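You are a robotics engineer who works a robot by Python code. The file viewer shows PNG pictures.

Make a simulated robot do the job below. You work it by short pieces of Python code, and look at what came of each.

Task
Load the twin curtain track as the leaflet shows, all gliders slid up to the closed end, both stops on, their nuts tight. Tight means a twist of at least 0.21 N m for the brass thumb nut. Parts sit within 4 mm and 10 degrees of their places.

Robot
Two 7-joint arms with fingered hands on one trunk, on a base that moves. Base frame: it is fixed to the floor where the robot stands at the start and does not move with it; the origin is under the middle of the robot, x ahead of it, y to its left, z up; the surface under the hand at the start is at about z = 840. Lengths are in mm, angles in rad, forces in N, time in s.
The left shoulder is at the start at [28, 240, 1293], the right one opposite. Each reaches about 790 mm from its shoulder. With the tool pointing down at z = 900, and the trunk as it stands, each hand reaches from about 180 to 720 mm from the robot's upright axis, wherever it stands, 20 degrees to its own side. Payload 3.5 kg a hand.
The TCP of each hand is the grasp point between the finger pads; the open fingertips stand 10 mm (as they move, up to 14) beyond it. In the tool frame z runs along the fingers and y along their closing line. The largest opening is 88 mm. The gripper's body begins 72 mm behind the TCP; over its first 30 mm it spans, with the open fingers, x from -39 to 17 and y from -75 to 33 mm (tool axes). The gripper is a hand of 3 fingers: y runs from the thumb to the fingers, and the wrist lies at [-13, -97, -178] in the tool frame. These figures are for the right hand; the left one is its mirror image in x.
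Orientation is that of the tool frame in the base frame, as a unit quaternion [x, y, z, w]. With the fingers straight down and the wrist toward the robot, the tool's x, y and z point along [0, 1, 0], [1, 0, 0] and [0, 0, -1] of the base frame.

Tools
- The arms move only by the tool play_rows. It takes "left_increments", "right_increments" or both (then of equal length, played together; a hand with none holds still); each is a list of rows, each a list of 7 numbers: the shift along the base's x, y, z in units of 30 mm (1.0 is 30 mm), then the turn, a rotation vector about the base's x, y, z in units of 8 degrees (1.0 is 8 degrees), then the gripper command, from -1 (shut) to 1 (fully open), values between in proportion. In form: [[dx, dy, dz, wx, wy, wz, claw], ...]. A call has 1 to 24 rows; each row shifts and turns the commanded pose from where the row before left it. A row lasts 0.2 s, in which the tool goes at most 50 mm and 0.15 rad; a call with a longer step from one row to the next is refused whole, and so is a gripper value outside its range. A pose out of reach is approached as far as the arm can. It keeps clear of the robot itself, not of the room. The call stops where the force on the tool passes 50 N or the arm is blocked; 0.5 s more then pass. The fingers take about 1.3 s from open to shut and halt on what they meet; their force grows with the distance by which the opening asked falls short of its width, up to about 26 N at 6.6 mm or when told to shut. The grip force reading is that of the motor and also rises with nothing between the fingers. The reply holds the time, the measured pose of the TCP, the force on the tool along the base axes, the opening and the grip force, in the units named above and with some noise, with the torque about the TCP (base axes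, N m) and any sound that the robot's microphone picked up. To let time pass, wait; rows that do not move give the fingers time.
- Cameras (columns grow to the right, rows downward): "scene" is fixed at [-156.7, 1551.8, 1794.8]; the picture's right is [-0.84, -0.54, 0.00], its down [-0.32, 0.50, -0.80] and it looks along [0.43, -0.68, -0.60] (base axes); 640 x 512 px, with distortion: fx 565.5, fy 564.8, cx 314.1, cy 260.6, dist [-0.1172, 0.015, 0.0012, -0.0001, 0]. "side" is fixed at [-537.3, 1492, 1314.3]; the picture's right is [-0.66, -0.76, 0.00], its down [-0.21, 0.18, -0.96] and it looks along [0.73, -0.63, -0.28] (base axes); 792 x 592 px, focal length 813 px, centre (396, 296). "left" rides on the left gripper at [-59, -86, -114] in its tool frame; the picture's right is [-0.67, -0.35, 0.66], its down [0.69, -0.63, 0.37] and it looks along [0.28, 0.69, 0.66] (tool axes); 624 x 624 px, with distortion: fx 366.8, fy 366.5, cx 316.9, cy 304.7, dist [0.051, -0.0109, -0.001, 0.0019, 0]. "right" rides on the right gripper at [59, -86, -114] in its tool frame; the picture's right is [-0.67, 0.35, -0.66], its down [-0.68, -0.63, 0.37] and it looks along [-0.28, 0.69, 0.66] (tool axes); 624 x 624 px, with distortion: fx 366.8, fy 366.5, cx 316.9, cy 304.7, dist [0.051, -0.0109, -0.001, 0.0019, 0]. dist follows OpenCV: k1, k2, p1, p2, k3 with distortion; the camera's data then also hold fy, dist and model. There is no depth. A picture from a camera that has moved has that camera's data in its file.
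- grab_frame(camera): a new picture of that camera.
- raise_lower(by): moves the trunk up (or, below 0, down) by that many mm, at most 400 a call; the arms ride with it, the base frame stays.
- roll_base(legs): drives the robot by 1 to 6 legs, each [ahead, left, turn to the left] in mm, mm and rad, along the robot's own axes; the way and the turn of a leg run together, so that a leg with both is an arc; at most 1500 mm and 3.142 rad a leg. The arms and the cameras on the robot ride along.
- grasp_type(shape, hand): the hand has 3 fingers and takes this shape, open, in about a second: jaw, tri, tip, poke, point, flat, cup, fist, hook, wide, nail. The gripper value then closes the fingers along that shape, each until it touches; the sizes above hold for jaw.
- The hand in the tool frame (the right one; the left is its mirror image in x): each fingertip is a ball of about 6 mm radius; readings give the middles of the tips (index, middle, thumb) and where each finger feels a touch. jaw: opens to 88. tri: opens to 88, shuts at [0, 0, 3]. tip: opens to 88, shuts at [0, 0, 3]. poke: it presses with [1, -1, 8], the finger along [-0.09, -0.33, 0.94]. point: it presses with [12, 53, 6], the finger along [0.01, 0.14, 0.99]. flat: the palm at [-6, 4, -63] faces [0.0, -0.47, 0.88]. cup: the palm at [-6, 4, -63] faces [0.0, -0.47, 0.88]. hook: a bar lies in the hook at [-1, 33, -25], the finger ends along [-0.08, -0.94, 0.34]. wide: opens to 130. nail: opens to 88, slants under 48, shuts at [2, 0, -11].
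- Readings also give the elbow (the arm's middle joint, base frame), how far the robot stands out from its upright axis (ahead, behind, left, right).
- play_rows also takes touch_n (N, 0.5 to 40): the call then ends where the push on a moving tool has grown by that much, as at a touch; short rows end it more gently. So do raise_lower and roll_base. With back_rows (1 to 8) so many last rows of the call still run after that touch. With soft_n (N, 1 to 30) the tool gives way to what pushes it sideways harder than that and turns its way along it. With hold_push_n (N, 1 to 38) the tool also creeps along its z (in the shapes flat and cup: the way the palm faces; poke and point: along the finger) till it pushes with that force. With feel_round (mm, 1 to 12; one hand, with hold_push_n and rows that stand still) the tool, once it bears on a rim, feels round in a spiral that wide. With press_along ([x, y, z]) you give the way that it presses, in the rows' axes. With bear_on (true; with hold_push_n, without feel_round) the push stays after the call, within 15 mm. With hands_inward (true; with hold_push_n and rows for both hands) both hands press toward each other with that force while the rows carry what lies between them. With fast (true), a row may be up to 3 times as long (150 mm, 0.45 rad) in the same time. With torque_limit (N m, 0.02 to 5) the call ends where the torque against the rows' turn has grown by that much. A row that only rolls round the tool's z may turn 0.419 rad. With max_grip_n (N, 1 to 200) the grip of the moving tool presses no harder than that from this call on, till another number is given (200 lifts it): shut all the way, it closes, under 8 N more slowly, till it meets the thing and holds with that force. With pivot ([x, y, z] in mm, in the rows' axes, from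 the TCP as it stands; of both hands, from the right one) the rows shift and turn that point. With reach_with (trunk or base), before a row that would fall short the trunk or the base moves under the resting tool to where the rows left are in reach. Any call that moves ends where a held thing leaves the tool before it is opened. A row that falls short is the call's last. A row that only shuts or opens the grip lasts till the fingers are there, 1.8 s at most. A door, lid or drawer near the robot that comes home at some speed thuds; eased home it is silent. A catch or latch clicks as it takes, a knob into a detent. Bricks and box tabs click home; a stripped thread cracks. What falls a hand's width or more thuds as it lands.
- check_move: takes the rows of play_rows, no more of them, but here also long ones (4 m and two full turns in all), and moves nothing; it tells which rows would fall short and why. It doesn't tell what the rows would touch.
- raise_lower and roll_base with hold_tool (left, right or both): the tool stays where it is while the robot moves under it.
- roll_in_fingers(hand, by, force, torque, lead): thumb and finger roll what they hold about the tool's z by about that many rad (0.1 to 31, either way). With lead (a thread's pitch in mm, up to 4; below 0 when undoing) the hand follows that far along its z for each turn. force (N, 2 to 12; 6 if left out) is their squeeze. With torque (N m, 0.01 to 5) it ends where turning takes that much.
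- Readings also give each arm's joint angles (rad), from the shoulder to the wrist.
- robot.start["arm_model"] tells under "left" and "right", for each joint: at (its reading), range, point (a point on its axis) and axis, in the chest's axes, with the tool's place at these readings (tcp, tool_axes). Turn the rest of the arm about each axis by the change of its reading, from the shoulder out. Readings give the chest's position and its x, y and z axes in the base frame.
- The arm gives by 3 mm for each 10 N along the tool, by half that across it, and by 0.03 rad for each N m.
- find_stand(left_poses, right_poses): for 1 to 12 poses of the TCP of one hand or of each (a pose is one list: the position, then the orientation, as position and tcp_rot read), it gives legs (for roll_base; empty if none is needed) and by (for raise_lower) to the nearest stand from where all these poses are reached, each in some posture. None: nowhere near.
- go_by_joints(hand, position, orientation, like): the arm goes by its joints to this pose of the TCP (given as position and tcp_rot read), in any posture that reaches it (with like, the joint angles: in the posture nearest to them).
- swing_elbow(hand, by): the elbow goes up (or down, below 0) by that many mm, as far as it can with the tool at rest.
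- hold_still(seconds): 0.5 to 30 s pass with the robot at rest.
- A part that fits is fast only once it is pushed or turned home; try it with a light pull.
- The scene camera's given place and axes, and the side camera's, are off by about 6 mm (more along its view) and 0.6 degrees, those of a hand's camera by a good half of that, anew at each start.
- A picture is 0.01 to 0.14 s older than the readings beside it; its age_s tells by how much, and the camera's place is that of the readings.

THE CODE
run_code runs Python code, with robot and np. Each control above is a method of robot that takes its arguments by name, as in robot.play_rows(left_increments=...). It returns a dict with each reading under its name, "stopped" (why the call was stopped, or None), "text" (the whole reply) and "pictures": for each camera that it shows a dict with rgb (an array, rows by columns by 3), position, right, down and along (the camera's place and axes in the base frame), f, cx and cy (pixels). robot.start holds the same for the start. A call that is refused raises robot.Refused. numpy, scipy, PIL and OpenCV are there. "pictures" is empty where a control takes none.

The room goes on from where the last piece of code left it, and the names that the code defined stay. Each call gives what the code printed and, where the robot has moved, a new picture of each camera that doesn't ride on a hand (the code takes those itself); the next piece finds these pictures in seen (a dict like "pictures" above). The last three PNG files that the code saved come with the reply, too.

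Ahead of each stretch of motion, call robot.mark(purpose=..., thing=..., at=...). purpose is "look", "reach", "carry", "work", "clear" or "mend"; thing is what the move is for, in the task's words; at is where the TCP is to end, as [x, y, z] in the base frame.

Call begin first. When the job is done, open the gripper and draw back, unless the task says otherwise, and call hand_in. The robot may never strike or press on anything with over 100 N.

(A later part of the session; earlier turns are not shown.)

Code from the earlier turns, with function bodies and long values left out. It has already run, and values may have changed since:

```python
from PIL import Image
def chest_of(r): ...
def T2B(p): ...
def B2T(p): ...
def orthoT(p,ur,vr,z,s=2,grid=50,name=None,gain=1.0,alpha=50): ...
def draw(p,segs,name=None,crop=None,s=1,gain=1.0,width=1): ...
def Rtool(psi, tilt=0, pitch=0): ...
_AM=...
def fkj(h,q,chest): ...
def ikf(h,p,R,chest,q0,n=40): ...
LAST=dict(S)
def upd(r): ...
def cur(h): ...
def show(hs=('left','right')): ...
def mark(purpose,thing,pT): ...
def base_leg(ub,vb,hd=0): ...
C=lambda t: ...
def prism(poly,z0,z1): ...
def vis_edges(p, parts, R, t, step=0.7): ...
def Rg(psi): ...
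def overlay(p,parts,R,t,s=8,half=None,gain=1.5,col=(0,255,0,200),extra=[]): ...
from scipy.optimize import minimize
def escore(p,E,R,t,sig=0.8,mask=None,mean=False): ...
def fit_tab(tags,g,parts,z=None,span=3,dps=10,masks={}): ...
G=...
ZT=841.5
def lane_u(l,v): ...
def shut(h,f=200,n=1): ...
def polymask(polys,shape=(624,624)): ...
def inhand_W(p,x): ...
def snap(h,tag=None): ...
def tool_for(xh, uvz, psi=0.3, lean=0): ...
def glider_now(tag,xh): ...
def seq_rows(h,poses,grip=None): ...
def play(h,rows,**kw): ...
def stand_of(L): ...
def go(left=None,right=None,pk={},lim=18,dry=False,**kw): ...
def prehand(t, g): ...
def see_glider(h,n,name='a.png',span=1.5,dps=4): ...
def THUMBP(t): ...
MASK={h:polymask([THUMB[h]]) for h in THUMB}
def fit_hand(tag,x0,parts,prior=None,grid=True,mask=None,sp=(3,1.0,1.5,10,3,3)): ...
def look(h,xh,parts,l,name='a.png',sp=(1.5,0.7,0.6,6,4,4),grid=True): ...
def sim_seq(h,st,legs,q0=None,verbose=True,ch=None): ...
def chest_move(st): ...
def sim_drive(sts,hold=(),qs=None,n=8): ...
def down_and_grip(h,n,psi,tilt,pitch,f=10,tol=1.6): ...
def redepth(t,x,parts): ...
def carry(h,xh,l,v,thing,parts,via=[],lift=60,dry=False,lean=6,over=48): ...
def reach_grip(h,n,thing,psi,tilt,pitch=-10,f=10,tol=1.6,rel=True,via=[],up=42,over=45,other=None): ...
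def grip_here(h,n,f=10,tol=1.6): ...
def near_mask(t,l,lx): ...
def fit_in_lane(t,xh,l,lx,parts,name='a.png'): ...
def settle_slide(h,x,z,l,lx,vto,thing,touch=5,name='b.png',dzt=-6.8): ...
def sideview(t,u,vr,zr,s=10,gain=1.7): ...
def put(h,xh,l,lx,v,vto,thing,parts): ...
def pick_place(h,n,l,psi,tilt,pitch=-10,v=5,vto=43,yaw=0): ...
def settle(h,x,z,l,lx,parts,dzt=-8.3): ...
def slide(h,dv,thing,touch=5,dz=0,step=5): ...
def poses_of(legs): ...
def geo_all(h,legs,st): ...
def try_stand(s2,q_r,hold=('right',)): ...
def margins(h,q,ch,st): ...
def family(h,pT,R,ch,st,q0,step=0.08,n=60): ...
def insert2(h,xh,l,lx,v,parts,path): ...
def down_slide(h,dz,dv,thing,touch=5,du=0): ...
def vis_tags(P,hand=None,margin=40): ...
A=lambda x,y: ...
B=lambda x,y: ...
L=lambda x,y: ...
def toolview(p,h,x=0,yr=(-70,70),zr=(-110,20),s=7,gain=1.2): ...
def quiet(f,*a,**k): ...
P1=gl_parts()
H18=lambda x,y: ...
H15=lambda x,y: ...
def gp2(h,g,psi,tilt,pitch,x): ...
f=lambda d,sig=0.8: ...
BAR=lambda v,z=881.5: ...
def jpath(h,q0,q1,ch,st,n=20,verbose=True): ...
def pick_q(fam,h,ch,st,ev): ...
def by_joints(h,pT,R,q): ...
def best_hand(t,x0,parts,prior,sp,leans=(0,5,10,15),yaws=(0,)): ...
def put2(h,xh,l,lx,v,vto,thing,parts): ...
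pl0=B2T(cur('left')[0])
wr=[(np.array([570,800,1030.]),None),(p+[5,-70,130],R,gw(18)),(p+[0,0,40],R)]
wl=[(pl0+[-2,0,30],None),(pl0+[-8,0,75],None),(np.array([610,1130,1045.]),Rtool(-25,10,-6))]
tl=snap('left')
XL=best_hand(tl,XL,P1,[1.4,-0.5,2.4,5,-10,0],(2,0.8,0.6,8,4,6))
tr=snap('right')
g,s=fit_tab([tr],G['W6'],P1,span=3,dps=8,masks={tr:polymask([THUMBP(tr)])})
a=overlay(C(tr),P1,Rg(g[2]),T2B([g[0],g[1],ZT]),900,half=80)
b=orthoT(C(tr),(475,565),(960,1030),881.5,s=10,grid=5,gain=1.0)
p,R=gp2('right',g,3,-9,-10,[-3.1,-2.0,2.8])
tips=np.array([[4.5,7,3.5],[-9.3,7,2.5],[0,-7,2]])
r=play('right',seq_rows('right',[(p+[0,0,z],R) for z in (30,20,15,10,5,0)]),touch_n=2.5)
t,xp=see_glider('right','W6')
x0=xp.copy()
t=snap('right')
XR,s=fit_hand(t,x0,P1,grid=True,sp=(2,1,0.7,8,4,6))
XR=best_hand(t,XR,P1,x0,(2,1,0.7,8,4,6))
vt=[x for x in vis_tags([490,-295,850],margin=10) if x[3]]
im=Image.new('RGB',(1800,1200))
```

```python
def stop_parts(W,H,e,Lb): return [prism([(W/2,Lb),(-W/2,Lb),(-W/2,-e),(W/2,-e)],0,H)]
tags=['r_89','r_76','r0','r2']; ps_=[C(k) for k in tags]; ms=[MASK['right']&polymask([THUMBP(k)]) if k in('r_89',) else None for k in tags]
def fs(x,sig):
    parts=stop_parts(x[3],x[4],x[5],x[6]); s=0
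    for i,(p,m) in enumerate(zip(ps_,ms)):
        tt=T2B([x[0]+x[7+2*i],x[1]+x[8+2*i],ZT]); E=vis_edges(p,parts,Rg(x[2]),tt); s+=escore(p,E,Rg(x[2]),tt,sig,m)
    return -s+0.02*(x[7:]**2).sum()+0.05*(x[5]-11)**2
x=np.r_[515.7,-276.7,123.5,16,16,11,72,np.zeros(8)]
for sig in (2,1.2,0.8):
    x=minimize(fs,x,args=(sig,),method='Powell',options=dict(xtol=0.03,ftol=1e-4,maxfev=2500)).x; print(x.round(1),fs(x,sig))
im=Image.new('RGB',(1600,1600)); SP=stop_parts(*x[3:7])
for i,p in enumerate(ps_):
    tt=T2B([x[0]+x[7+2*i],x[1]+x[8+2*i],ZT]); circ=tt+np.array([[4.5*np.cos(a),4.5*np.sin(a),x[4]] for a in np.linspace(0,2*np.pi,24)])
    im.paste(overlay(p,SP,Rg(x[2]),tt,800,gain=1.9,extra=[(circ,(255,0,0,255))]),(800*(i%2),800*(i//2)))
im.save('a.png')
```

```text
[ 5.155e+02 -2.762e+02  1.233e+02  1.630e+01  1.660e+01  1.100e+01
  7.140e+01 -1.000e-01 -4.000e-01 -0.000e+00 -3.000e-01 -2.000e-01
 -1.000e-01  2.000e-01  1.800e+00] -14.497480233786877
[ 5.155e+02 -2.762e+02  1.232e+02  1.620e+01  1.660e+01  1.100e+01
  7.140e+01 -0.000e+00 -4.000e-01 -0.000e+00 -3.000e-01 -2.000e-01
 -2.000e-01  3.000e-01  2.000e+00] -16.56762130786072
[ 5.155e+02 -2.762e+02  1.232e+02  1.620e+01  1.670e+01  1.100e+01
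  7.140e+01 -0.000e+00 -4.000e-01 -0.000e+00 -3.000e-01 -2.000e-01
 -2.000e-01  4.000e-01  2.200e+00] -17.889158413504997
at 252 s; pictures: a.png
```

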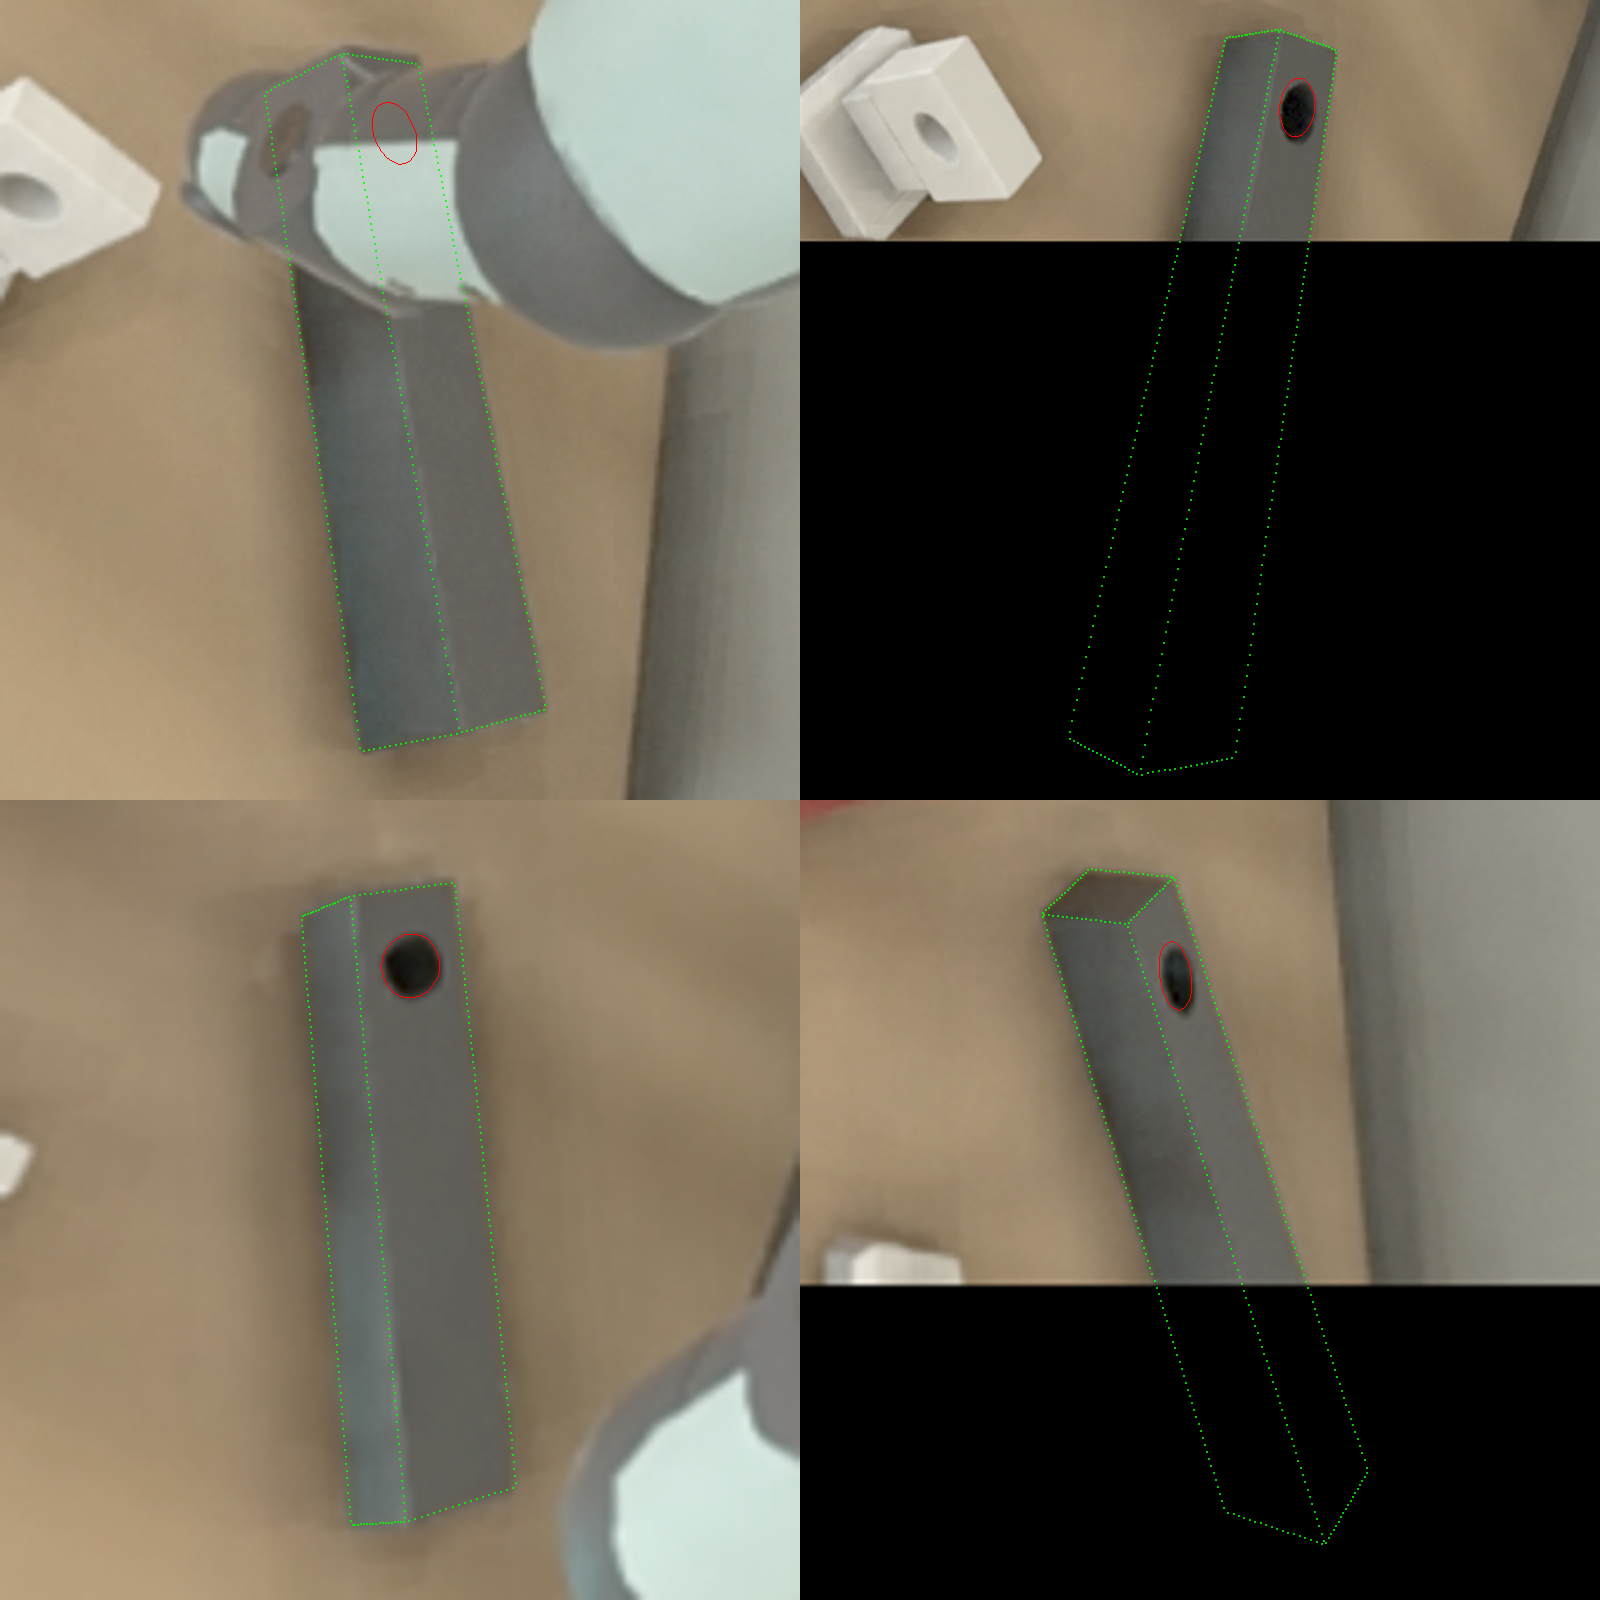

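```python
SD=dict(W=16.1,H=16.6,e=11.3,Lb=71.3); SP=stop_parts(SD['W'],SD['H'],SD['e'],SD['Lb']); G['S1']=np.array([515.5,-276.4,123.2])
def stop_tool(g,z0,flip,along,tilt,pitch,depth=4.5):
    # tool pose for a stop whose hole is at g[:2], underside at z0; flip: tool y against the stop's x
    R=Rtool(g[2]+(180 if flip else 0),tilt,pitch); c=T2B([g[0],g[1],z0])+Rg(g[2])@np.array([0,along,SD['H']-depth])
    return B2T(c-R@np.array([0,-1,2.5])),R
def multi_family(h,pT,R,ch,st,n=30,seed=0):
    rng=np.random.default_rng(seed); lo,hi=_AM[h][5].T; out=[]
    for i in range(n):
        q,e,_=ikf(h,T2B(pT),R,ch,lo+(hi-lo)*rng.random(7),n=150)
        if e<1 and all(np.linalg.norm(q-x)>0.25 for x in out): out+=family(h,pT,R,ch,st,q)
    return out
for s2 in [(44,127,-0.1,0),(100,127,0.0,0)]:
    c2=chest_move(s2); print(s2)
    for pitch in (-5,10):
        p,R=stop_tool([lane_u('F',-49.1),-49.1,0.3],858.2,True,25,0,pitch)
        fam=multi_family('right',p,R,c2,s2); good=[]
        for q in fam:
            w,pts=margins('right',q,c2,s2)
            if min(w.values())>30 and abs(q[5])<2.0: good.append((q,pts[3],min(w.values())))
        print(' pitch',pitch,len(fam),len(good))
        for q,e,m in good[::max(1,len(good)//10)]: print('   ',q.round(2),e.round(),int(m))
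```

```text
(44, 127, -0.1, 0)
 pitch -5 167 0
 pitch 10 81 53
    [ 1.04  0.39 -1.24  1.06 -2.32  2.    0.07] [ 311. -181. 1156.] 70
    [ 1.15  0.42 -1.45  1.06 -2.05  1.83  0.15] [ 324. -181. 1182.] 70
    [ 1.26  0.42 -1.66  1.06 -1.78  1.67  0.2 ] [ 335. -175. 1208.] 70
    [ 1.37  0.39 -1.88  1.06 -1.51  1.52  0.21] [ 346. -161. 1233.] 70
    [ 1.47  0.34 -2.1   1.06 -1.22  1.39  0.18] [ 353. -141. 1256.] 70
    [ 1.56  0.27 -2.32  1.06 -0.93  1.29  0.11] [ 357. -117. 1273.] 70
    [ 1.64  0.18 -2.53  1.05 -0.64  1.22 -0.  ] [ 357.  -89. 1286.] 70
    [ 1.13  0.41 -1.42  1.06  2.23 -1.85 -1.82] [ 322. -182. 1178.] 70
    [ 1.27  0.42 -1.68  1.07  2.38 -1.66 -1.94] [ 336. -174. 1210.] 70
    [ 1.39  0.38 -1.93  1.06  2.56 -1.49 -2.07] [ 347. -157. 1238.] 70
    [ 1.5   0.32 -2.17  1.06  2.77 -1.35 -2.22] [ 355. -134. 1262.] 70
(100, 127, 0.0, 0)
 pitch -5 75 41
    [ 1.06  0.55 -1.45  1.19 -1.96  1.99  0.14] [ 394. -196. 1172.] 57
    [ 1.16  0.55 -1.62  1.19 -1.75  1.85  0.18] [ 406. -190. 1193.] 57
    [ 1.25  0.53 -1.8   1.19 -1.54  1.72  0.18] [ 416. -179. 1215.] 57
    [ 1.35  0.5  -1.98  1.19 -1.32  1.6   0.17] [ 425. -164. 1236.] 57
    [ 1.44  0.45 -2.16  1.19 -1.11  1.5   0.12] [ 432. -144. 1254.] 57
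    [ 1.52  0.38 -2.33  1.18 -0.88  1.43  0.05] [ 436. -121. 1270.] 57
    [ 1.59  0.3  -2.5   1.18 -0.66  1.37 -0.05] [ 437.  -96. 1281.] 57
    [ 1.09  0.55 -1.49  1.19  2.51 -1.95 -1.72] [ 397. -195. 1177.] 57
    [ 1.2   0.54 -1.7   1.19  2.6  -1.79 -1.84] [ 410. -186. 1203.] 57
    [ 1.31  0.52 -1.9   1.19  2.72 -1.65 -1.97] [ 421. -171. 1227.] 57
    [ 1.41  0.47 -2.09  1.19  2.86 -1.54 -2.1 ] [ 430. -152. 1248.] 57
 pitch 10 93 67
    [ 0.85  0.62 -1.17  1.51 -2.38  1.99  0.32] [ 357. -234. 1136.] 70
    [ 1.01  0.67 -1.4   1.51 -2.1   1.76  0.45] [ 379. -234. 1174.] 70
    [ 1.18  0.68 -1.65  1.52 -1.82  1.52  0.53] [ 401. -224. 1214.] 70
    [ 1.35  0.64 -1.91  1.51 -1.54  1.3   0.55] [ 419. -202. 1252.] 70
    [ 1.51  0.56 -2.16  1.51 -1.23  1.1   0.51] [ 432. -169. 1286.] 70
    [ 1.64  0.45 -2.38  1.5  -0.9   0.94  0.39] [ 438. -131. 1311.] 70
    [ 1.73  0.32 -2.57  1.5  -0.55  0.85  0.2 ] [ 438.  -90. 1327.] 70
    [ 1.01  0.67 -1.4   1.51  2.13 -1.75 -1.61] [ 379. -234. 1174.] 70
    [ 1.21  0.68 -1.7   1.52  2.22 -1.48 -1.74] [ 404. -221. 1221.] 70
    [ 1.4   0.62 -1.98  1.51  2.37 -1.24 -1.91] [ 423. -193. 1263.] 70
    [ 1.56  0.52 -2.24  1.51  2.58 -1.03 -2.11] [ 435. -156. 1296.] 70
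    [ 1.68  0.4  -2.46  1.5   2.86 -0.9  -2.35] [ 439. -114. 1319.] 70
at 252 s; pictures: none, as the robot has not moved
```

```python
p0,R0=cur('right'); p0=B2T(p0); st=stand_of(LAST); ch=chest_of(LAST)
Rtr=Rtool(-5,-9,-10); liftR=[(p0+[0,2,30],R0),(p0+[0,2,70],R0),(np.array([580,800,1045.]),Rtr)]
E,W,qR=sim_seq('right',st,[('lift',liftR)],ch=ch)
def stop_legs(pitch,lane='F',cw=True,along=25,tilt=0):
    p,R=stop_tool(G['S1'],ZT,True,along,tilt,pitch); p2,R2=stop_tool([lane_u(lane,-49.1),-49.1,0.3],858.2,True,along,tilt,pitch)
    mids=[-98,-139] if cw else [20,100]
    a=p+[0,0,70]; b=p2+[0,0,50]
    return [('S1',[(p+[0,0,50],R),(p,R)]),('S1>',[(a,R)]+[(a+(b-a)*(i+1)/3,Rtool(m,tilt,pitch)) for i,m in enumerate(mids)]+[(b,R2),(p2,R2)])]
for s2 in [(44,127,-0.1,0),(90,127,-0.1,0),(90,100,0.0,0)]:
    print(s2); qs=quiet(sim_drive,[s2],qs={'left':np.array(LAST['left_joint angles']),'right':qR},n=2); c2=chest_move(s2)
    p1,R1=tool_for(XR,[lane_u('F',6)-1.8,6,871.3],lean=6); p2,R2=tool_for(XR,[lane_u('F',6),6,858.5])
    E,W,q=sim_seq('right',s2,[('W6',[(p1+[0,0,48],R1),(p1,R1),(p2,R2),(p2+[0,37,0],R2),(p2+[0,37,42],R2)])],q0=qs['right'],ch=c2)
    for pitch in (0,8):
        for cw in (True,False):
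            print(' pitch',pitch,'cw',cw); sim_seq('right',s2,stop_legs(pitch,cw=cw),q0=q,ch=c2)
    p1,R1=tool_for(XL,[lane_u('F',6)-1.8,6,871.3],lean=6); p2,R2=tool_for(XL,[lane_u('F',6),6,858.5])
    E,W,q=sim_seq('left',s2,[('W5',[(p1+[0,0,48],R1),(p1,R1),(p2,R2),(p2+[0,100,0],R2),(p2+[0,100,42],R2)])],q0=qs['left'],ch=c2)
```

```text
lift err 0.0 {'col': 45} [ 368.  554. 1156.] [ 1.01  0.44 -1.09  1.92  1.   -2.13  1.94]
(44, 127, -0.1, 0)
   W6 err 0.0 {'wall': 51} [ 262. -230. 1113.] [ 0.81  0.51 -1.22  1.87  0.73 -1.71  1.69]
 pitch 0 cw True
   S1 err 0.0 {'wall': -31, 'bench': 46} [ 181. -326. 1123.] [ 0.56  0.85 -0.87  1.46  0.79 -1.56  2.13]
   S1> err 108.3 {'wall': -34, 'bench': 62, 'col': 12} [ 295.    2. 1159.] [ 1.21 -0.4   1.72  0.93 -0.71 -2.04  3.  ]
 pitch 0 cw False
   S1 err 0.0 {'wall': -31, 'bench': 46} [ 181. -326. 1123.] [ 0.56  0.85 -0.87  1.46  0.79 -1.56  2.13]
   S1> err 0.0 {'wall': -71, 'bench': 62} [ 323. -135. 1163.] [ 1.11  0.25 -1.3   0.72  2.38 -2.17 -1.83]
 pitch 8 cw True
   S1 err 0.0 {'wall': -34, 'bench': 52} [ 187. -328. 1132.] [ 0.59  0.86 -0.84  1.4   0.96 -1.51  2.  ]
   S1> err 204.9 {'wall': -37, 'bench': 69} [ 328. -142. 1176.] [ 1.21  0.1   1.93  0.44 -0.5  -2.28  3.  ]
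 pitch 8 cw False
   S1 err 0.0 {'wall': -34, 'bench': 52} [ 187. -328. 1132.] [ 0.59  0.86 -0.84  1.4   0.96 -1.51  2.  ]
   S1> err 0.3 {'wall': -59, 'bench': 69} [ 307. -172. 1146.] [ 1.01  0.35 -1.14  1.    2.14 -2.12 -1.72]
   W5 err 0.0 {} [ 330.  377. 1104.] [ 0.86  0.33 -1.23  1.74  0.91 -2.13  2.11]
(90, 127, -0.1, 0)
   W6 err 0.0 {'wall': 40, 'col': 65} [ 290. -238. 1100.] [ 0.74  0.53 -1.25  2.02  0.72 -1.85  1.8 ]
 pitch 0 cw True
   S1 err 0.0 {'wall': -50, 'bench': 46} [ 193. -346. 1127.] [ 0.45  0.94 -0.86  1.66  0.79 -1.62  2.23]
   S1> err 137.0 {'wall': -54, 'bench': 62, 'col': -38} [ 345.  -19. 1150.] [ 1.18 -0.33  1.77  0.87 -0.7  -2.11  3.  ]
 pitch 0 cw False
   S1 err 0.0 {'wall': -50, 'bench': 46} [ 193. -346. 1127.] [ 0.45  0.94 -0.86  1.66  0.79 -1.62  2.23]
   S1> err 0.0 {'wall': -86, 'bench': 62} [ 362. -187. 1169.] [ 1.09  0.42 -1.42  1.1   2.4  -2.   -1.72]
 pitch 8 cw True
   S1 err 0.0 {'wall': -55, 'bench': 52} [ 197. -350. 1136.] [ 0.47  0.96 -0.83  1.6   0.95 -1.55  2.1 ]
   S1> err 124.2 {'wall': -58, 'bench': 69, 'col': -35} [ 333.   -2. 1142.] [ 1.13 -0.4   1.65  0.98 -0.58 -2.1   3.  ]
 pitch 8 cw False
   S1 err 0.0 {'wall': -55, 'bench': 52} [ 197. -350. 1136.] [ 0.47  0.96 -0.83  1.6   0.95 -1.55  2.1 ]
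   S1> err 0.3 {'wall': -77, 'bench': 69} [ 341. -211. 1146.] [ 0.97  0.48 -1.24  1.3   2.15 -2.02 -1.6 ]
   W5 err 0.0 {'col': 55} [ 361.  378. 1087.] [ 0.79  0.31 -1.26  1.87  0.96 -2.32  2.27]
(90, 100, 0.0, 0)
   W6 err 0.0 {'wall': 31, 'col': 57} [ 318. -244. 1092.] [ 0.71  0.53 -1.23  2.04  0.74 -1.97  1.91]
 pitch 0 cw True
   S1 err 0.0 {'wall': -78, 'bench': 46} [ 211. -375. 1128.] [ 0.34  0.99 -0.81  1.77  0.81 -1.72  2.36]
   S1> err 271.4 {'wall': -82, 'bench': 41, 'col': 49} [ 327. -166. 1077.] [ 0.71  0.12  0.59  0.66  0.88 -2.44  2.92]
 pitch 0 cw False
   S1 err 0.0 {'wall': -78, 'bench': 46} [ 211. -375. 1128.] [ 0.34  0.99 -0.81  1.77  0.81 -1.72  2.36]
   S1> err 0.1 {'wall': -113, 'bench': 62} [ 389. -209. 1175.] [ 1.09  0.51 -1.46  1.21  2.4  -1.89 -1.68]
 pitch 8 cw True
   S1 err 0.0 {'wall': -84, 'bench': 52} [ 213. -380. 1137.] [ 0.35  1.02 -0.77  1.73  0.96 -1.63  2.24]
   S1> err 319.5 {'wall': -87, 'bench': 21} [ 282. -192. 1046.] [ 0.51  0.21  0.15  0.85  1.3  -2.2   2.84]
 pitch 8 cw False
   S1 err 0.0 {'wall': -84, 'bench': 52} [ 213. -380. 1137.] [ 0.35  1.02 -0.77  1.73  0.96 -1.63  2.24]
   S1> err 0.3 {'wall': -105, 'bench': 69} [ 367. -232. 1147.] [ 0.95  0.55 -1.25  1.39  2.15 -1.95 -1.53]
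   W5 err 0.0 {'col': 53} [ 340.  377. 1093.] [ 0.82  0.32 -1.29  1.87  0.91 -2.21  2.16]
at 252 s; pictures: none, as the robot has not moved
```

```python
def stop_carry(pitch,lane='F',along=25,tilt=0,vmid=20,umid=470,zmid=950):
    p,R=stop_tool(G['S1'],ZT,True,along,tilt,pitch); p2,R2=stop_tool([lane_u(lane,-49.1),-49.1,0.3],858.2,True,along,tilt,pitch)
    return [('S1',[(p,R)]),('S1>',[(p+[0,0,50],R),(np.array([490,-150,zmid]),Rtool(-20,tilt,pitch)),(np.array([umid,vmid-30,zmid]),Rtool(40,tilt,pitch)),(np.array([umid,vmid,zmid]),Rtool(110,tilt,pitch)),(p2+[0,0,55],R2),(p2,R2)])]
for s2 in [(44,127,-0.1,0),(80,150,-0.1,0),(80,170,-0.2,0)]:
  c2=chest_move(s2); print(s2)
  for pitch in (0,8):
    p,R=stop_tool(G['S1'],ZT,True,25,0,pitch)
    fam=family('right',p+[0,0,50],R,c2,s2,np.array([0.3,0.3,-0.5,1.5,0.5,-1.6,1.8]))
    for ev in (-150,-210):
        q0=pick_q(fam,'right',c2,s2,ev); print(' pitch',pitch,ev,q0.round(2),{k:int(v) for k,v in margins('right',q0,c2,s2)[0].items() if v<100})
        sim_seq('right',s2,stop_carry(pitch),q0=q0,ch=c2)
```

```text
(44, 127, -0.1, 0)
 pitch 0 -150 [ 0.34  0.1   0.22  1.59  0.13 -1.72  1.25] {'wall': 27, 'bench': 96, 'col': 51}
   S1 err 0.0 {'wall': 27, 'bench': 46, 'col': 58} [ 150. -163. 1013.] [ 0.31  0.13  0.16  1.45  0.08 -1.54  1.29]
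   S1> err 0.0 {'wall': 36, 'bench': 62, 'col': 31} [ 290. -101. 1112.] [ 0.89  0.04 -0.44  0.7   1.93 -2.81 -1.48]
 pitch 0 -210 [ 0.32  0.31 -0.01  1.59  0.36 -1.81  1.51] {'wall': 27, 'bench': 96, 'col': 98}
   S1 err 0.0 {'wall': 27, 'bench': 46} [ 144. -216. 1026.] [ 0.3   0.34 -0.08  1.45  0.29 -1.62  1.53]
   S1> err 0.1 {'wall': 36, 'bench': 62} [ 300. -118. 1124.] [ 0.94  0.13 -0.71  0.71  2.06 -2.58 -1.6 ]
 pitch 8 -150 [ 0.43  0.07  0.35  1.53  0.22 -1.82  1.18] {'wall': 21, 'col': 50}
   S1 err 0.0 {'wall': 21, 'bench': 52, 'col': 55} [ 171. -157. 1021.] [ 0.39  0.1   0.29  1.39  0.18 -1.64  1.2 ]
   S1> err 0.3 {'wall': 29, 'bench': 69, 'col': 25} [ 263. -116. 1082.] [ 0.75  0.07 -0.41  0.99  1.88 -2.85 -1.39]
 pitch 8 -210 [ 0.38  0.31  0.07  1.52  0.51 -1.9   1.47] {'wall': 21}
   S1 err 0.0 {'wall': 21, 'bench': 52} [ 160. -216. 1032.] [ 0.35  0.33 -0.01  1.39  0.44 -1.7   1.47]
   S1> err 0.1 {'wall': 29, 'bench': 69} [ 270. -130. 1089.] [ 0.78  0.13 -0.54  0.99  1.9  -2.7  -1.46]
(80, 150, -0.1, 0)
 pitch 0 -150 [ 0.23  0.17  0.21  1.71  0.24 -1.75  1.26] {'wall': 27, 'bench': 96, 'col': 68}
   S1 err 0.0 {'wall': 27, 'bench': 46} [ 151. -160. 1006.] [ 0.2   0.2   0.14  1.57  0.18 -1.57  1.29]
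   S1> err 0.1 {'wall': 36, 'bench': 62, 'col': 57} [ 303. -141. 1091.] [ 0.77  0.26 -0.69  1.06  2.3  -2.85 -1.25]
 pitch 0 -210 [ 0.21  0.4  -0.01  1.7   0.46 -1.82  1.53] {'wall': 27, 'bench': 96}
   S1 err 0.0 {'wall': 27, 'bench': 46} [ 144. -217. 1024.] [ 0.19  0.42 -0.09  1.57  0.37 -1.63  1.55]
   S1> err 0.0 {'wall': 36, 'bench': 62} [ 315. -156. 1110.] [ 0.84  0.33 -0.88  1.06  2.26 -2.56 -1.45]
 pitch 8 -150 [ 0.31  0.17  0.29  1.64  0.38 -1.88  1.23] {'wall': 21, 'col': 69}
   S1 err 0.0 {'wall': 21, 'bench': 52} [ 171. -162. 1013.] [ 0.27  0.2   0.23  1.51  0.32 -1.68  1.24]
   S1> err 0.1 {'wall': 29, 'bench': 69, 'col': 39} [ 277. -148. 1069.] [ 0.66  0.25 -0.6   1.26  2.14 -2.85 -1.23]
 pitch 8 -210 [ 0.27  0.39  0.07  1.64  0.62 -1.92  1.49] {'wall': 21}
   S1 err 0.0 {'wall': 21, 'bench': 52} [ 160. -216. 1029.] [ 0.24  0.41 -0.01  1.51  0.53 -1.71  1.48]
   S1> err 0.1 {'wall': 29, 'bench': 69} [ 284. -159. 1078.] [ 0.69  0.3  -0.68  1.26  2.1  -2.69 -1.33]
(80, 170, -0.2, 0)
 pitch 0 -150 [ 0.33  0.2   0.13  1.58  0.26 -1.7   1.24] {'wall': 27, 'bench': 96, 'col': 75}
   S1 err 0.0 {'wall': 27, 'bench': 46} [ 151. -154. 1018.] [ 0.31  0.23  0.06  1.44  0.19 -1.51  1.27]
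   S1> err 0.2 {'wall': 36, 'bench': 62, 'col': 62} [ 291. -110. 1102.] [ 0.84  0.15 -0.67  0.89  2.2  -2.86 -1.38]
 pitch 0 -210 [ 0.33  0.43 -0.11  1.58  0.48 -1.75  1.51] {'wall': 27, 'bench': 96}
   S1 err 0.0 {'wall': 27, 'bench': 46} [ 144. -206. 1037.] [ 0.32  0.44 -0.19  1.44  0.39 -1.56  1.51]
   S1> err 0.1 {'wall': 36, 'bench': 62} [ 301. -125. 1118.] [ 0.91  0.22 -0.88  0.9   2.2  -2.59 -1.56]
 pitch 8 -150 [ 0.4   0.2   0.21  1.5   0.39 -1.82  1.21] {'wall': 21, 'col': 78}
   S1 err 0.0 {'wall': 21, 'bench': 52} [ 171. -157. 1026.] [ 0.37  0.22  0.14  1.37  0.33 -1.62  1.21]
   S1> err 0.2 {'wall': 29, 'bench': 69, 'col': 44} [ 265. -120. 1077.] [ 0.72  0.17 -0.59  1.13  2.06 -2.86 -1.35]
 pitch 8 -210 [ 0.39  0.42 -0.04  1.5   0.63 -1.84  1.46] {'wall': 21}
   S1 err 0.0 {'wall': 21, 'bench': 52} [ 160. -206. 1043.] [ 0.37  0.43 -0.11  1.37  0.54 -1.63  1.43]
   S1> err 0.1 {'wall': 29, 'bench': 69} [ 271. -132. 1086.] [ 0.76  0.22 -0.69  1.13  2.03 -2.69 -1.45]
at 252 s; pictures: none, as the robot has not moved
```

```python
def tiltmax(h,q0,q1,ch): return max(np.degrees(np.arccos(-fkj(h,q0+(q1-q0)*s,ch)[1][2,2])) for s in np.linspace(0,1,21))
for s2 in [(44,127,-0.1,0),(80,140,-0.1,0)]:
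  c2=chest_move(s2); print(s2)
  for pitch in (0,):
    p,R=stop_tool(G['S1'],ZT,True,25,0,pitch); p2,R2=stop_tool([lane_u('F',-49.1),-49.1,0.3],858.2,True,25,0,pitch)
    fam=family('right',p+[0,0,50],R,c2,s2,np.array([0.3,0.3,-0.5,1.5,0.5,-1.6,1.8])); q0=pick_q(fam,'right',c2,s2,-200)
    E,W,qA=sim_seq('right',s2,[('S1',[(p,R)]),('up',[(p+[0,0,50],R),(np.array([485,-190,940.]),Rtool(-40,0,pitch))])],q0=q0,ch=c2)
    famB=multi_family('right',p2+[0,0,55],R2,c2,s2); good=[q for q in famB if abs(q[5])<2.15 and min(margins('right',q,c2,s2)[0].values())>40]
    for q in good[::max(1,len(good)//12)]:
        W,ps=jpath('right',qA,q,c2,s2,verbose=False); print('   ',q.round(2),margins('right',q,c2,s2)[1][3].round(),{k:int(v) for k,v in W.items() if v<80},'z',ps[:,2].min().round(),ps[:,2].max().round(),'u',ps[:,0].min().round(),ps[:,0].max().round(),'v',ps[:,1].min().round(),ps[:,1].max().round(),'tilt',round(tiltmax('right',qA,q,c2)))
```

```text
(44, 127, -0.1, 0)
   S1 err 0.0 {'wall': 27, 'bench': 46} [ 145. -207. 1023.] [ 0.3   0.3  -0.04  1.45  0.26 -1.61  1.49]
   up err 0.0 {'wall': 32, 'col': 64} [ 138. -171. 1010.] [ 0.27  0.18 -0.1   1.84  0.4  -1.93  1.35]
code151:1: RuntimeWarning: invalid value encountered in arccos
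  def tiltmax(h,q0,q1,ch): return max(np.degrees(np.arccos(-fkj(h,q0+(q1-q0)*s,ch)[1][2,2])) for s in np.linspace(0,1,21))
Traceback (most recent call last):
  File "code151", line 10, in <module>
    W,ps=jpath('right',qA,q,c2,s2,verbose=False); print('   ',q.round(2),margins('right',q,c2,s2)[1][3].round(),{k:int(v) for k,v in W.items() if v<80},'z',ps[:,2].min().round(),ps[:,2].max().round(),'u',ps[:,0].min().round(),ps[:,0].max().round(),'v',ps[:,1].min().round(),ps[:,1].max().round(),'tilt',round(tiltmax('right',qA,q,c2)))
                                                                                                                                                                                                                                                                                                               ~~~~~^^^^^^^^^^^^^^^^^^^^^^^^^^
ValueError: cannot convert float NaN to integer
at 252 s; pictures: none, as the robot has not moved
```

```python
def tiltmax(h,q0,q1,ch): return max(np.degrees(np.arccos(min(1,-fkj(h,q0+(q1-q0)*s,ch)[1][2,2]))) for s in np.linspace(0,1,21))
for s2 in [(44,127,-0.1,0),(80,140,-0.1,0)]:
  c2=chest_move(s2); print(s2)
  for pitch in (0,):
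    p,R=stop_tool(G['S1'],ZT,True,25,0,pitch); p2,R2=stop_tool([lane_u('F',-49.1),-49.1,0.3],858.2,True,25,0,pitch)
    fam=family('right',p+[0,0,50],R,c2,s2,np.array([0.3,0.3,-0.5,1.5,0.5,-1.6,1.8])); q0=pick_q(fam,'right',c2,s2,-200)
    E,W,qA=sim_seq('right',s2,[('S1',[(p,R)]),('up',[(p+[0,0,50],R),(np.array([485,-190,940.]),Rtool(-40,0,pitch))])],q0=q0,ch=c2)
    famB=multi_family('right',p2+[0,0,55],R2,c2,s2); good=[q for q in famB if abs(q[5])<2.15 and min(margins('right',q,c2,s2)[0].values())>40]
    for q in good[::max(1,len(good)//12)]:
        W,ps=jpath('right',qA,q,c2,s2,verbose=False); print('   ',q.round(2),margins('right',q,c2,s2)[1][3].round(),{k:int(v) for k,v in W.items() if v<80},'z',ps[:,2].min().round(),ps[:,2].max().round(),'u',ps[:,0].min().round(),ps[:,0].max().round(),'v',ps[:,1].min().round(),ps[:,1].max().round(),'tilt',round(tiltmax('right',qA,q,c2)))
```

```text
(44, 127, -0.1, 0)
   S1 err 0.0 {'wall': 27, 'bench': 46} [ 145. -207. 1023.] [ 0.3   0.3  -0.04  1.45  0.26 -1.61  1.49]
   up err 0.0 {'wall': 32, 'col': 64} [ 138. -171. 1010.] [ 0.27  0.18 -0.1   1.84  0.4  -1.93  1.35]
    [ 1.23  0.39 -1.42  0.96 -2.05  2.15 -0.07] [ 336. -167. 1205.] {'bench': 77, 'col': 64} z 914.0 1112.0 u 459.0 658.0 v -190.0 215.0 tilt 74
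    [ 1.29  0.39 -1.55  0.96 -1.88  2.06 -0.03] [ 341. -164. 1219.] {'bench': 73, 'col': 64} z 912.0 1105.0 u 459.0 654.0 v -190.0 227.0 tilt 72
    [ 1.35  0.39 -1.68  0.96 -1.72  1.97 -0.01] [ 346. -159. 1234.] {'bench': 69, 'col': 64} z 910.0 1097.0 u 456.0 648.0 v -190.0 239.0 tilt 70
    [ 1.42  0.38 -1.82  0.95 -1.55  1.88 -0.01] [ 350. -152. 1248.] {'bench': 63, 'col': 64} z 906.0 1088.0 u 452.0 641.0 v -190.0 251.0 tilt 67
    [ 1.48  0.36 -1.96  0.95 -1.38  1.81 -0.02] [ 354. -143. 1261.] {'bench': 56, 'col': 64} z 902.0 1079.0 u 445.0 634.0 v -190.0 266.0 tilt 64
    [ 1.53  0.33 -2.09  0.95 -1.21  1.74 -0.04] [ 356. -131. 1273.] {'bench': 47, 'col': 64} z 896.0 1069.0 u 437.0 625.0 v -190.0 280.0 tilt 61
    [ 1.59  0.29 -2.23  0.95 -1.04  1.68 -0.08] [ 358. -118. 1284.] {'bench': 37, 'col': 63} z 888.0 1058.0 u 426.0 615.0 v -190.0 293.0 tilt 58
    [ 1.64  0.24 -2.37  0.95 -0.87  1.64 -0.13] [ 359. -103. 1293.] {'bench': 26, 'col': 63} z 878.0 1047.0 u 413.0 605.0 v -190.0 305.0 tilt 55
    [ 1.68  0.19 -2.52  0.94 -0.7   1.61 -0.19] [ 358.  -87. 1299.] {'bench': 13, 'col': 62} z 867.0 1037.0 u 395.0 594.0 v -190.0 319.0 tilt 52
    [ 1.27  0.39 -1.51  0.96  2.62 -2.09 -1.77] [ 340. -165. 1215.] {'col': 64} z 897.0 940.0 u 444.0 496.0 v -190.0 16.0 tilt 31
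    [ 1.35  0.39 -1.67  0.96  2.7  -1.98 -1.86] [ 345. -160. 1232.] {'col': 64} z 892.0 940.0 u 434.0 498.0 v -190.0 35.0 tilt 29
    [ 1.42  0.38 -1.82  0.95  2.8  -1.88 -1.95] [ 350. -152. 1248.] {'col': 64} z 887.0 940.0 u 421.0 500.0 v -190.0 54.0 tilt 28
(80, 140, -0.1, 0)
   S1 err 0.0 {'wall': 27, 'bench': 46} [ 145. -203. 1015.] [ 0.19  0.33 -0.02  1.58  0.3  -1.63  1.48]
   up err 0.0 {'wall': 32} [ 141. -168. 1003.] [ 0.17  0.21 -0.09  1.97  0.44 -1.96  1.35]
    [ 1.16  0.52 -1.37  1.23 -2.08  2.12  0.08] [ 357. -197. 1198.] {'col': 73} z 920.0 1136.0 u 459.0 663.0 v -190.0 212.0 tilt 77
    [ 1.23  0.53 -1.49  1.23 -1.92  2.01  0.12] [ 364. -195. 1215.] {'col': 73} z 920.0 1131.0 u 459.0 660.0 v -190.0 224.0 tilt 74
    [ 1.3   0.53 -1.62  1.23 -1.77  1.91  0.15] [ 371. -190. 1232.] {'col': 73} z 919.0 1125.0 u 457.0 656.0 v -190.0 237.0 tilt 72
    [ 1.37  0.52 -1.75  1.23 -1.61  1.8   0.16] [ 377. -183. 1250.] {'bench': 78, 'col': 73} z 917.0 1118.0 u 452.0 651.0 v -190.0 250.0 tilt 70
    [ 1.45  0.51 -1.88  1.23 -1.45  1.71  0.16] [ 383. -173. 1268.] {'bench': 72, 'col': 73} z 914.0 1109.0 u 448.0 645.0 v -190.0 263.0 tilt 67
    [ 1.52  0.48 -2.01  1.23 -1.29  1.62  0.14] [ 388. -160. 1284.] {'bench': 66, 'col': 73} z 909.0 1100.0 u 441.0 638.0 v -190.0 278.0 tilt 64
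    [ 1.59  0.43 -2.14  1.22 -1.13  1.55  0.1 ] [ 391. -145. 1299.] {'bench': 58, 'col': 72} z 904.0 1091.0 u 432.0 629.0 v -190.0 293.0 tilt 62
    [ 1.65  0.38 -2.27  1.22 -0.96  1.48  0.05] [ 394. -128. 1312.] {'bench': 50, 'col': 72} z 897.0 1081.0 u 420.0 621.0 v -190.0 307.0 tilt 59
    [ 1.71  0.33 -2.4   1.22 -0.8   1.43 -0.02] [ 395. -108. 1322.] {'bench': 40, 'col': 70} z 889.0 1071.0 u 406.0 612.0 v -190.0 321.0 tilt 56
    [ 1.76  0.26 -2.53  1.21 -0.63  1.4  -0.09] [ 394.  -88. 1330.] {'bench': 28, 'col': 68} z 877.0 1062.0 u 387.0 601.0 v -190.0 335.0 tilt 53
    [ 1.18  0.53 -1.41  1.23  2.53 -2.09 -1.63] [ 360. -197. 1203.] {'col': 73} z 907.0 940.0 u 457.0 503.0 v -190.0 13.0 tilt 29
    [ 1.26  0.53 -1.55  1.23  2.58 -1.96 -1.72] [ 368. -193. 1224.] {'col': 73} z 904.0 940.0 u 451.0 507.0 v -190.0 31.0 tilt 27
    [ 1.35  0.53 -1.7   1.23  2.64 -1.84 -1.82] [ 375. -186. 1245.] {'col': 73} z 901.0 940.0 u 443.0 509.0 v -190.0 51.0 tilt 26
    [ 1.43  0.51 -1.85  1.23  2.72 -1.73 -1.92] [ 382. -175. 1264.] {'col': 73} z 897.0 940.0 u 430.0 511.0 v -190.0 72.0 tilt 25
    [ 1.51  0.48 -2.    1.23  2.81 -1.63 -2.02] [ 387. -162. 1283.] {'col': 73} z 893.0 942.0 u 414.0 512.0 v -190.0 93.0 tilt 23
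at 252 s; pictures: none, as the robot has not moved
```

```python
mark('carry','white gliders',[580,830,1045])
r=go(right=[(p0+[0,2,30],None),(p0+[0,2,70],None),(np.array([580,830,1045.]),Rtool(-3,-9,-10))],pk=dict(blend=14))
t=snap('right'); tr7=t; XR=best_hand(t,XR,P1,XR,(1.5,0.6,0.6,8,4,6)); overlay(C(t),P1,*inhand_W(C(t),XR),800,half=70).save('b.png')
s2=(75,145,-0.1,0); qs=sim_drive([s2]); c2=chest_move(s2)
p1,R1=tool_for(XR,[lane_u('F',6)-1.8,6,871.3],lean=6); p2,R2=tool_for(XR,[lane_u('F',6),6,858.5])
E,W,q=sim_seq('right',s2,[('W6',[(p1+[0,0,48],R1),(p1,R1),(p2,R2),(p2+[0,37,0],R2),(p2+[0,37,42],R2)])],q0=qs['right'],ch=c2)
```

```text
guard right err 0.1 {'bench': 57, 'col': 30} elb [ 376.  577. 1155.] q [ 1.03  0.36 -1.1   1.88  0.99 -2.13  1.94]
 arms apart 70
>> ["right joints allow a turn about the tool's z of: [0.524, -5.411]", 'stops so far: 1']
t 254.3 stopped None base [133.8 898.4] -0.182 chest z 1291.5
right [ 580.3  831.1 1045.2] (np.float64(-1.2), np.float64(-9.0), np.float64(-9.6)) F [ 0.7 -0.7  0. ] w 0.1 g 10.5 elb [ 399.  568. 1208.] q [1.215, 0.438, -1.288, 1.895, 1.101, -2.04, 2.091]
[([-0.8, -4.2, 0.6, 3.7, 9.8, 5.8], np.float64(4.77)), ([-0.8, -4.2, 0.6, 3.7, 9.8, 5.8], np.float64(4.77)), ([-0.7, -4.5, 0.3, 3.5, 9.8, 5.8], np.float64(4.77))]
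 drive left err 0.0 {'jig': 75} tcp [ 526.  416. 1044.] -21.1 elb [ 239.  660. 1274.] [ 0.56  1.48 -0.81  2.25  0.94 -1.08  1.19]
 drive right err 0.0 {'jig': 75} tcp [ 522.  114. 1046.] 3.6 elb [ 365. -164. 1207.] [ 1.22  0.44 -1.29  1.9   1.1  -2.04  2.09]
   W6 err 0.0 {'wall': 51} [ 309. -229. 1147.] [ 0.93  0.6  -1.41  1.99  0.81 -1.81  1.95]
at 254 s; pictures: scene, side, b.png
```

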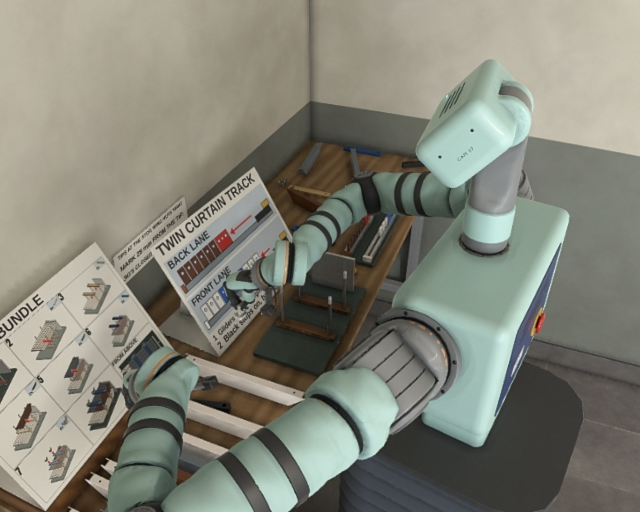

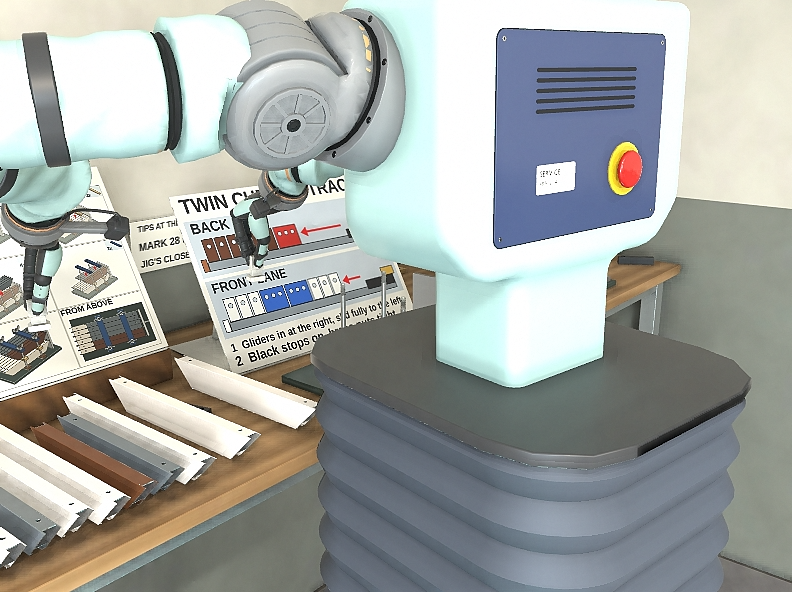

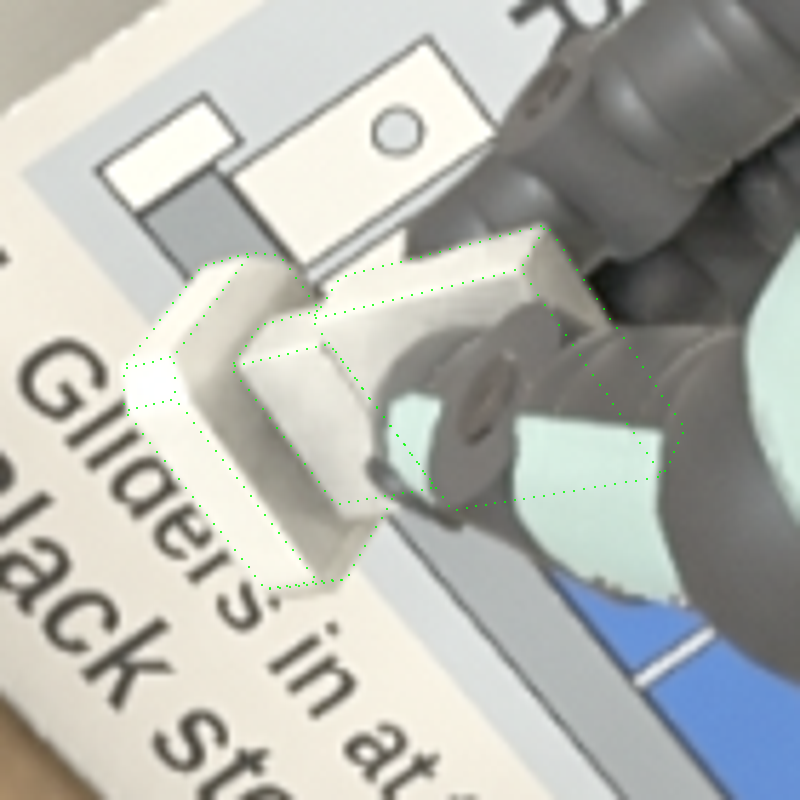

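```python
mark('carry','white gliders',[522,114,1046])
r=upd(robot.roll_base(legs=[base_leg(*s2[:3])])); show()
t=snap('right'); tr8=t; XR,s=fit_hand(t,XR,P1,grid=False,sp=(1.5,0.5,0.6,8,4,5)); print(XR.round(1),s)
p1,R1=tool_for(XR,[lane_u('F',7)-1.8,7,871.8],lean=6)
if not r['stopped']:
    mark('carry','white gliders',p1); r=go(right=[(p1+[0,0,48],R1),(p1,R1)],pk=dict(blend=14))
    t,XR,lx=look('right',XR,P1,'F',sp=(1.5,0.5,0.5,6,4,4))
```

```text
t 258.9 stopped None base [ 74.5 140.5] -0.103 chest z 1291.8
left [ 530.7  407.2 1042.5] (np.float64(-21.5), np.float64(10.1), np.float64(-5.9)) F [ 0.8 -0.5  0.5] w 3.6 g 9.3 elb [ 244.  650. 1277.] q [0.564, 1.485, -0.81, 2.25, 0.942, -1.084, 1.187]
right [ 525.9  105.9 1044.6] (np.float64(3.3), np.float64(-9.1), np.float64(-9.6)) F [-0.6  0.5  0.6] w 0.1 g 10.0 elb [ 367. -170. 1207.] q [1.215, 0.438, -1.288, 1.894, 1.101, -2.04, 2.091]
[-0.5 -4.8 -0.   3.5  9.7  6.8] 5.5959681260346175
 guard right err 0.3 {'wall': 50} elb [ 303. -254. 1158.] q [ 0.94  0.67 -1.45  1.92  0.83 -1.6   1.82]
>> ["right joints allow a turn about the tool's z of: [1.047, -1.047]", 'stops so far: 1']
t 260.6 stopped None base [ 74.5 140.6] -0.103 chest z 1291.7
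right [464.4   9.1 897.2] (np.float64(7.5), np.float64(-9.3), np.float64(3.0)) F [-0.2  0.   0.5] w 0.1 g 10.1 elb [ 305. -255. 1157.] q [0.934, 0.677, -1.443, 1.936, 0.831, -1.614, 1.822]
r_108 inhand [-0.1 -5.2 -0.3  3.3  9.6  6.8] 5.64 foot [455.7    9.04 872.73] {'psi': 0.4, 'lean': 5.7, 'roll': 0.3} lane [-1.91  1.81 -0.64 -0.21] 4.3 du -2.54 dz 6.87 tips [[3.1, 4.1, 2.7], [-8.5, 4.0, 2.3], [-0.6, -7.3, 1.7]]
at 261 s; pictures: scene, side, a.png
```

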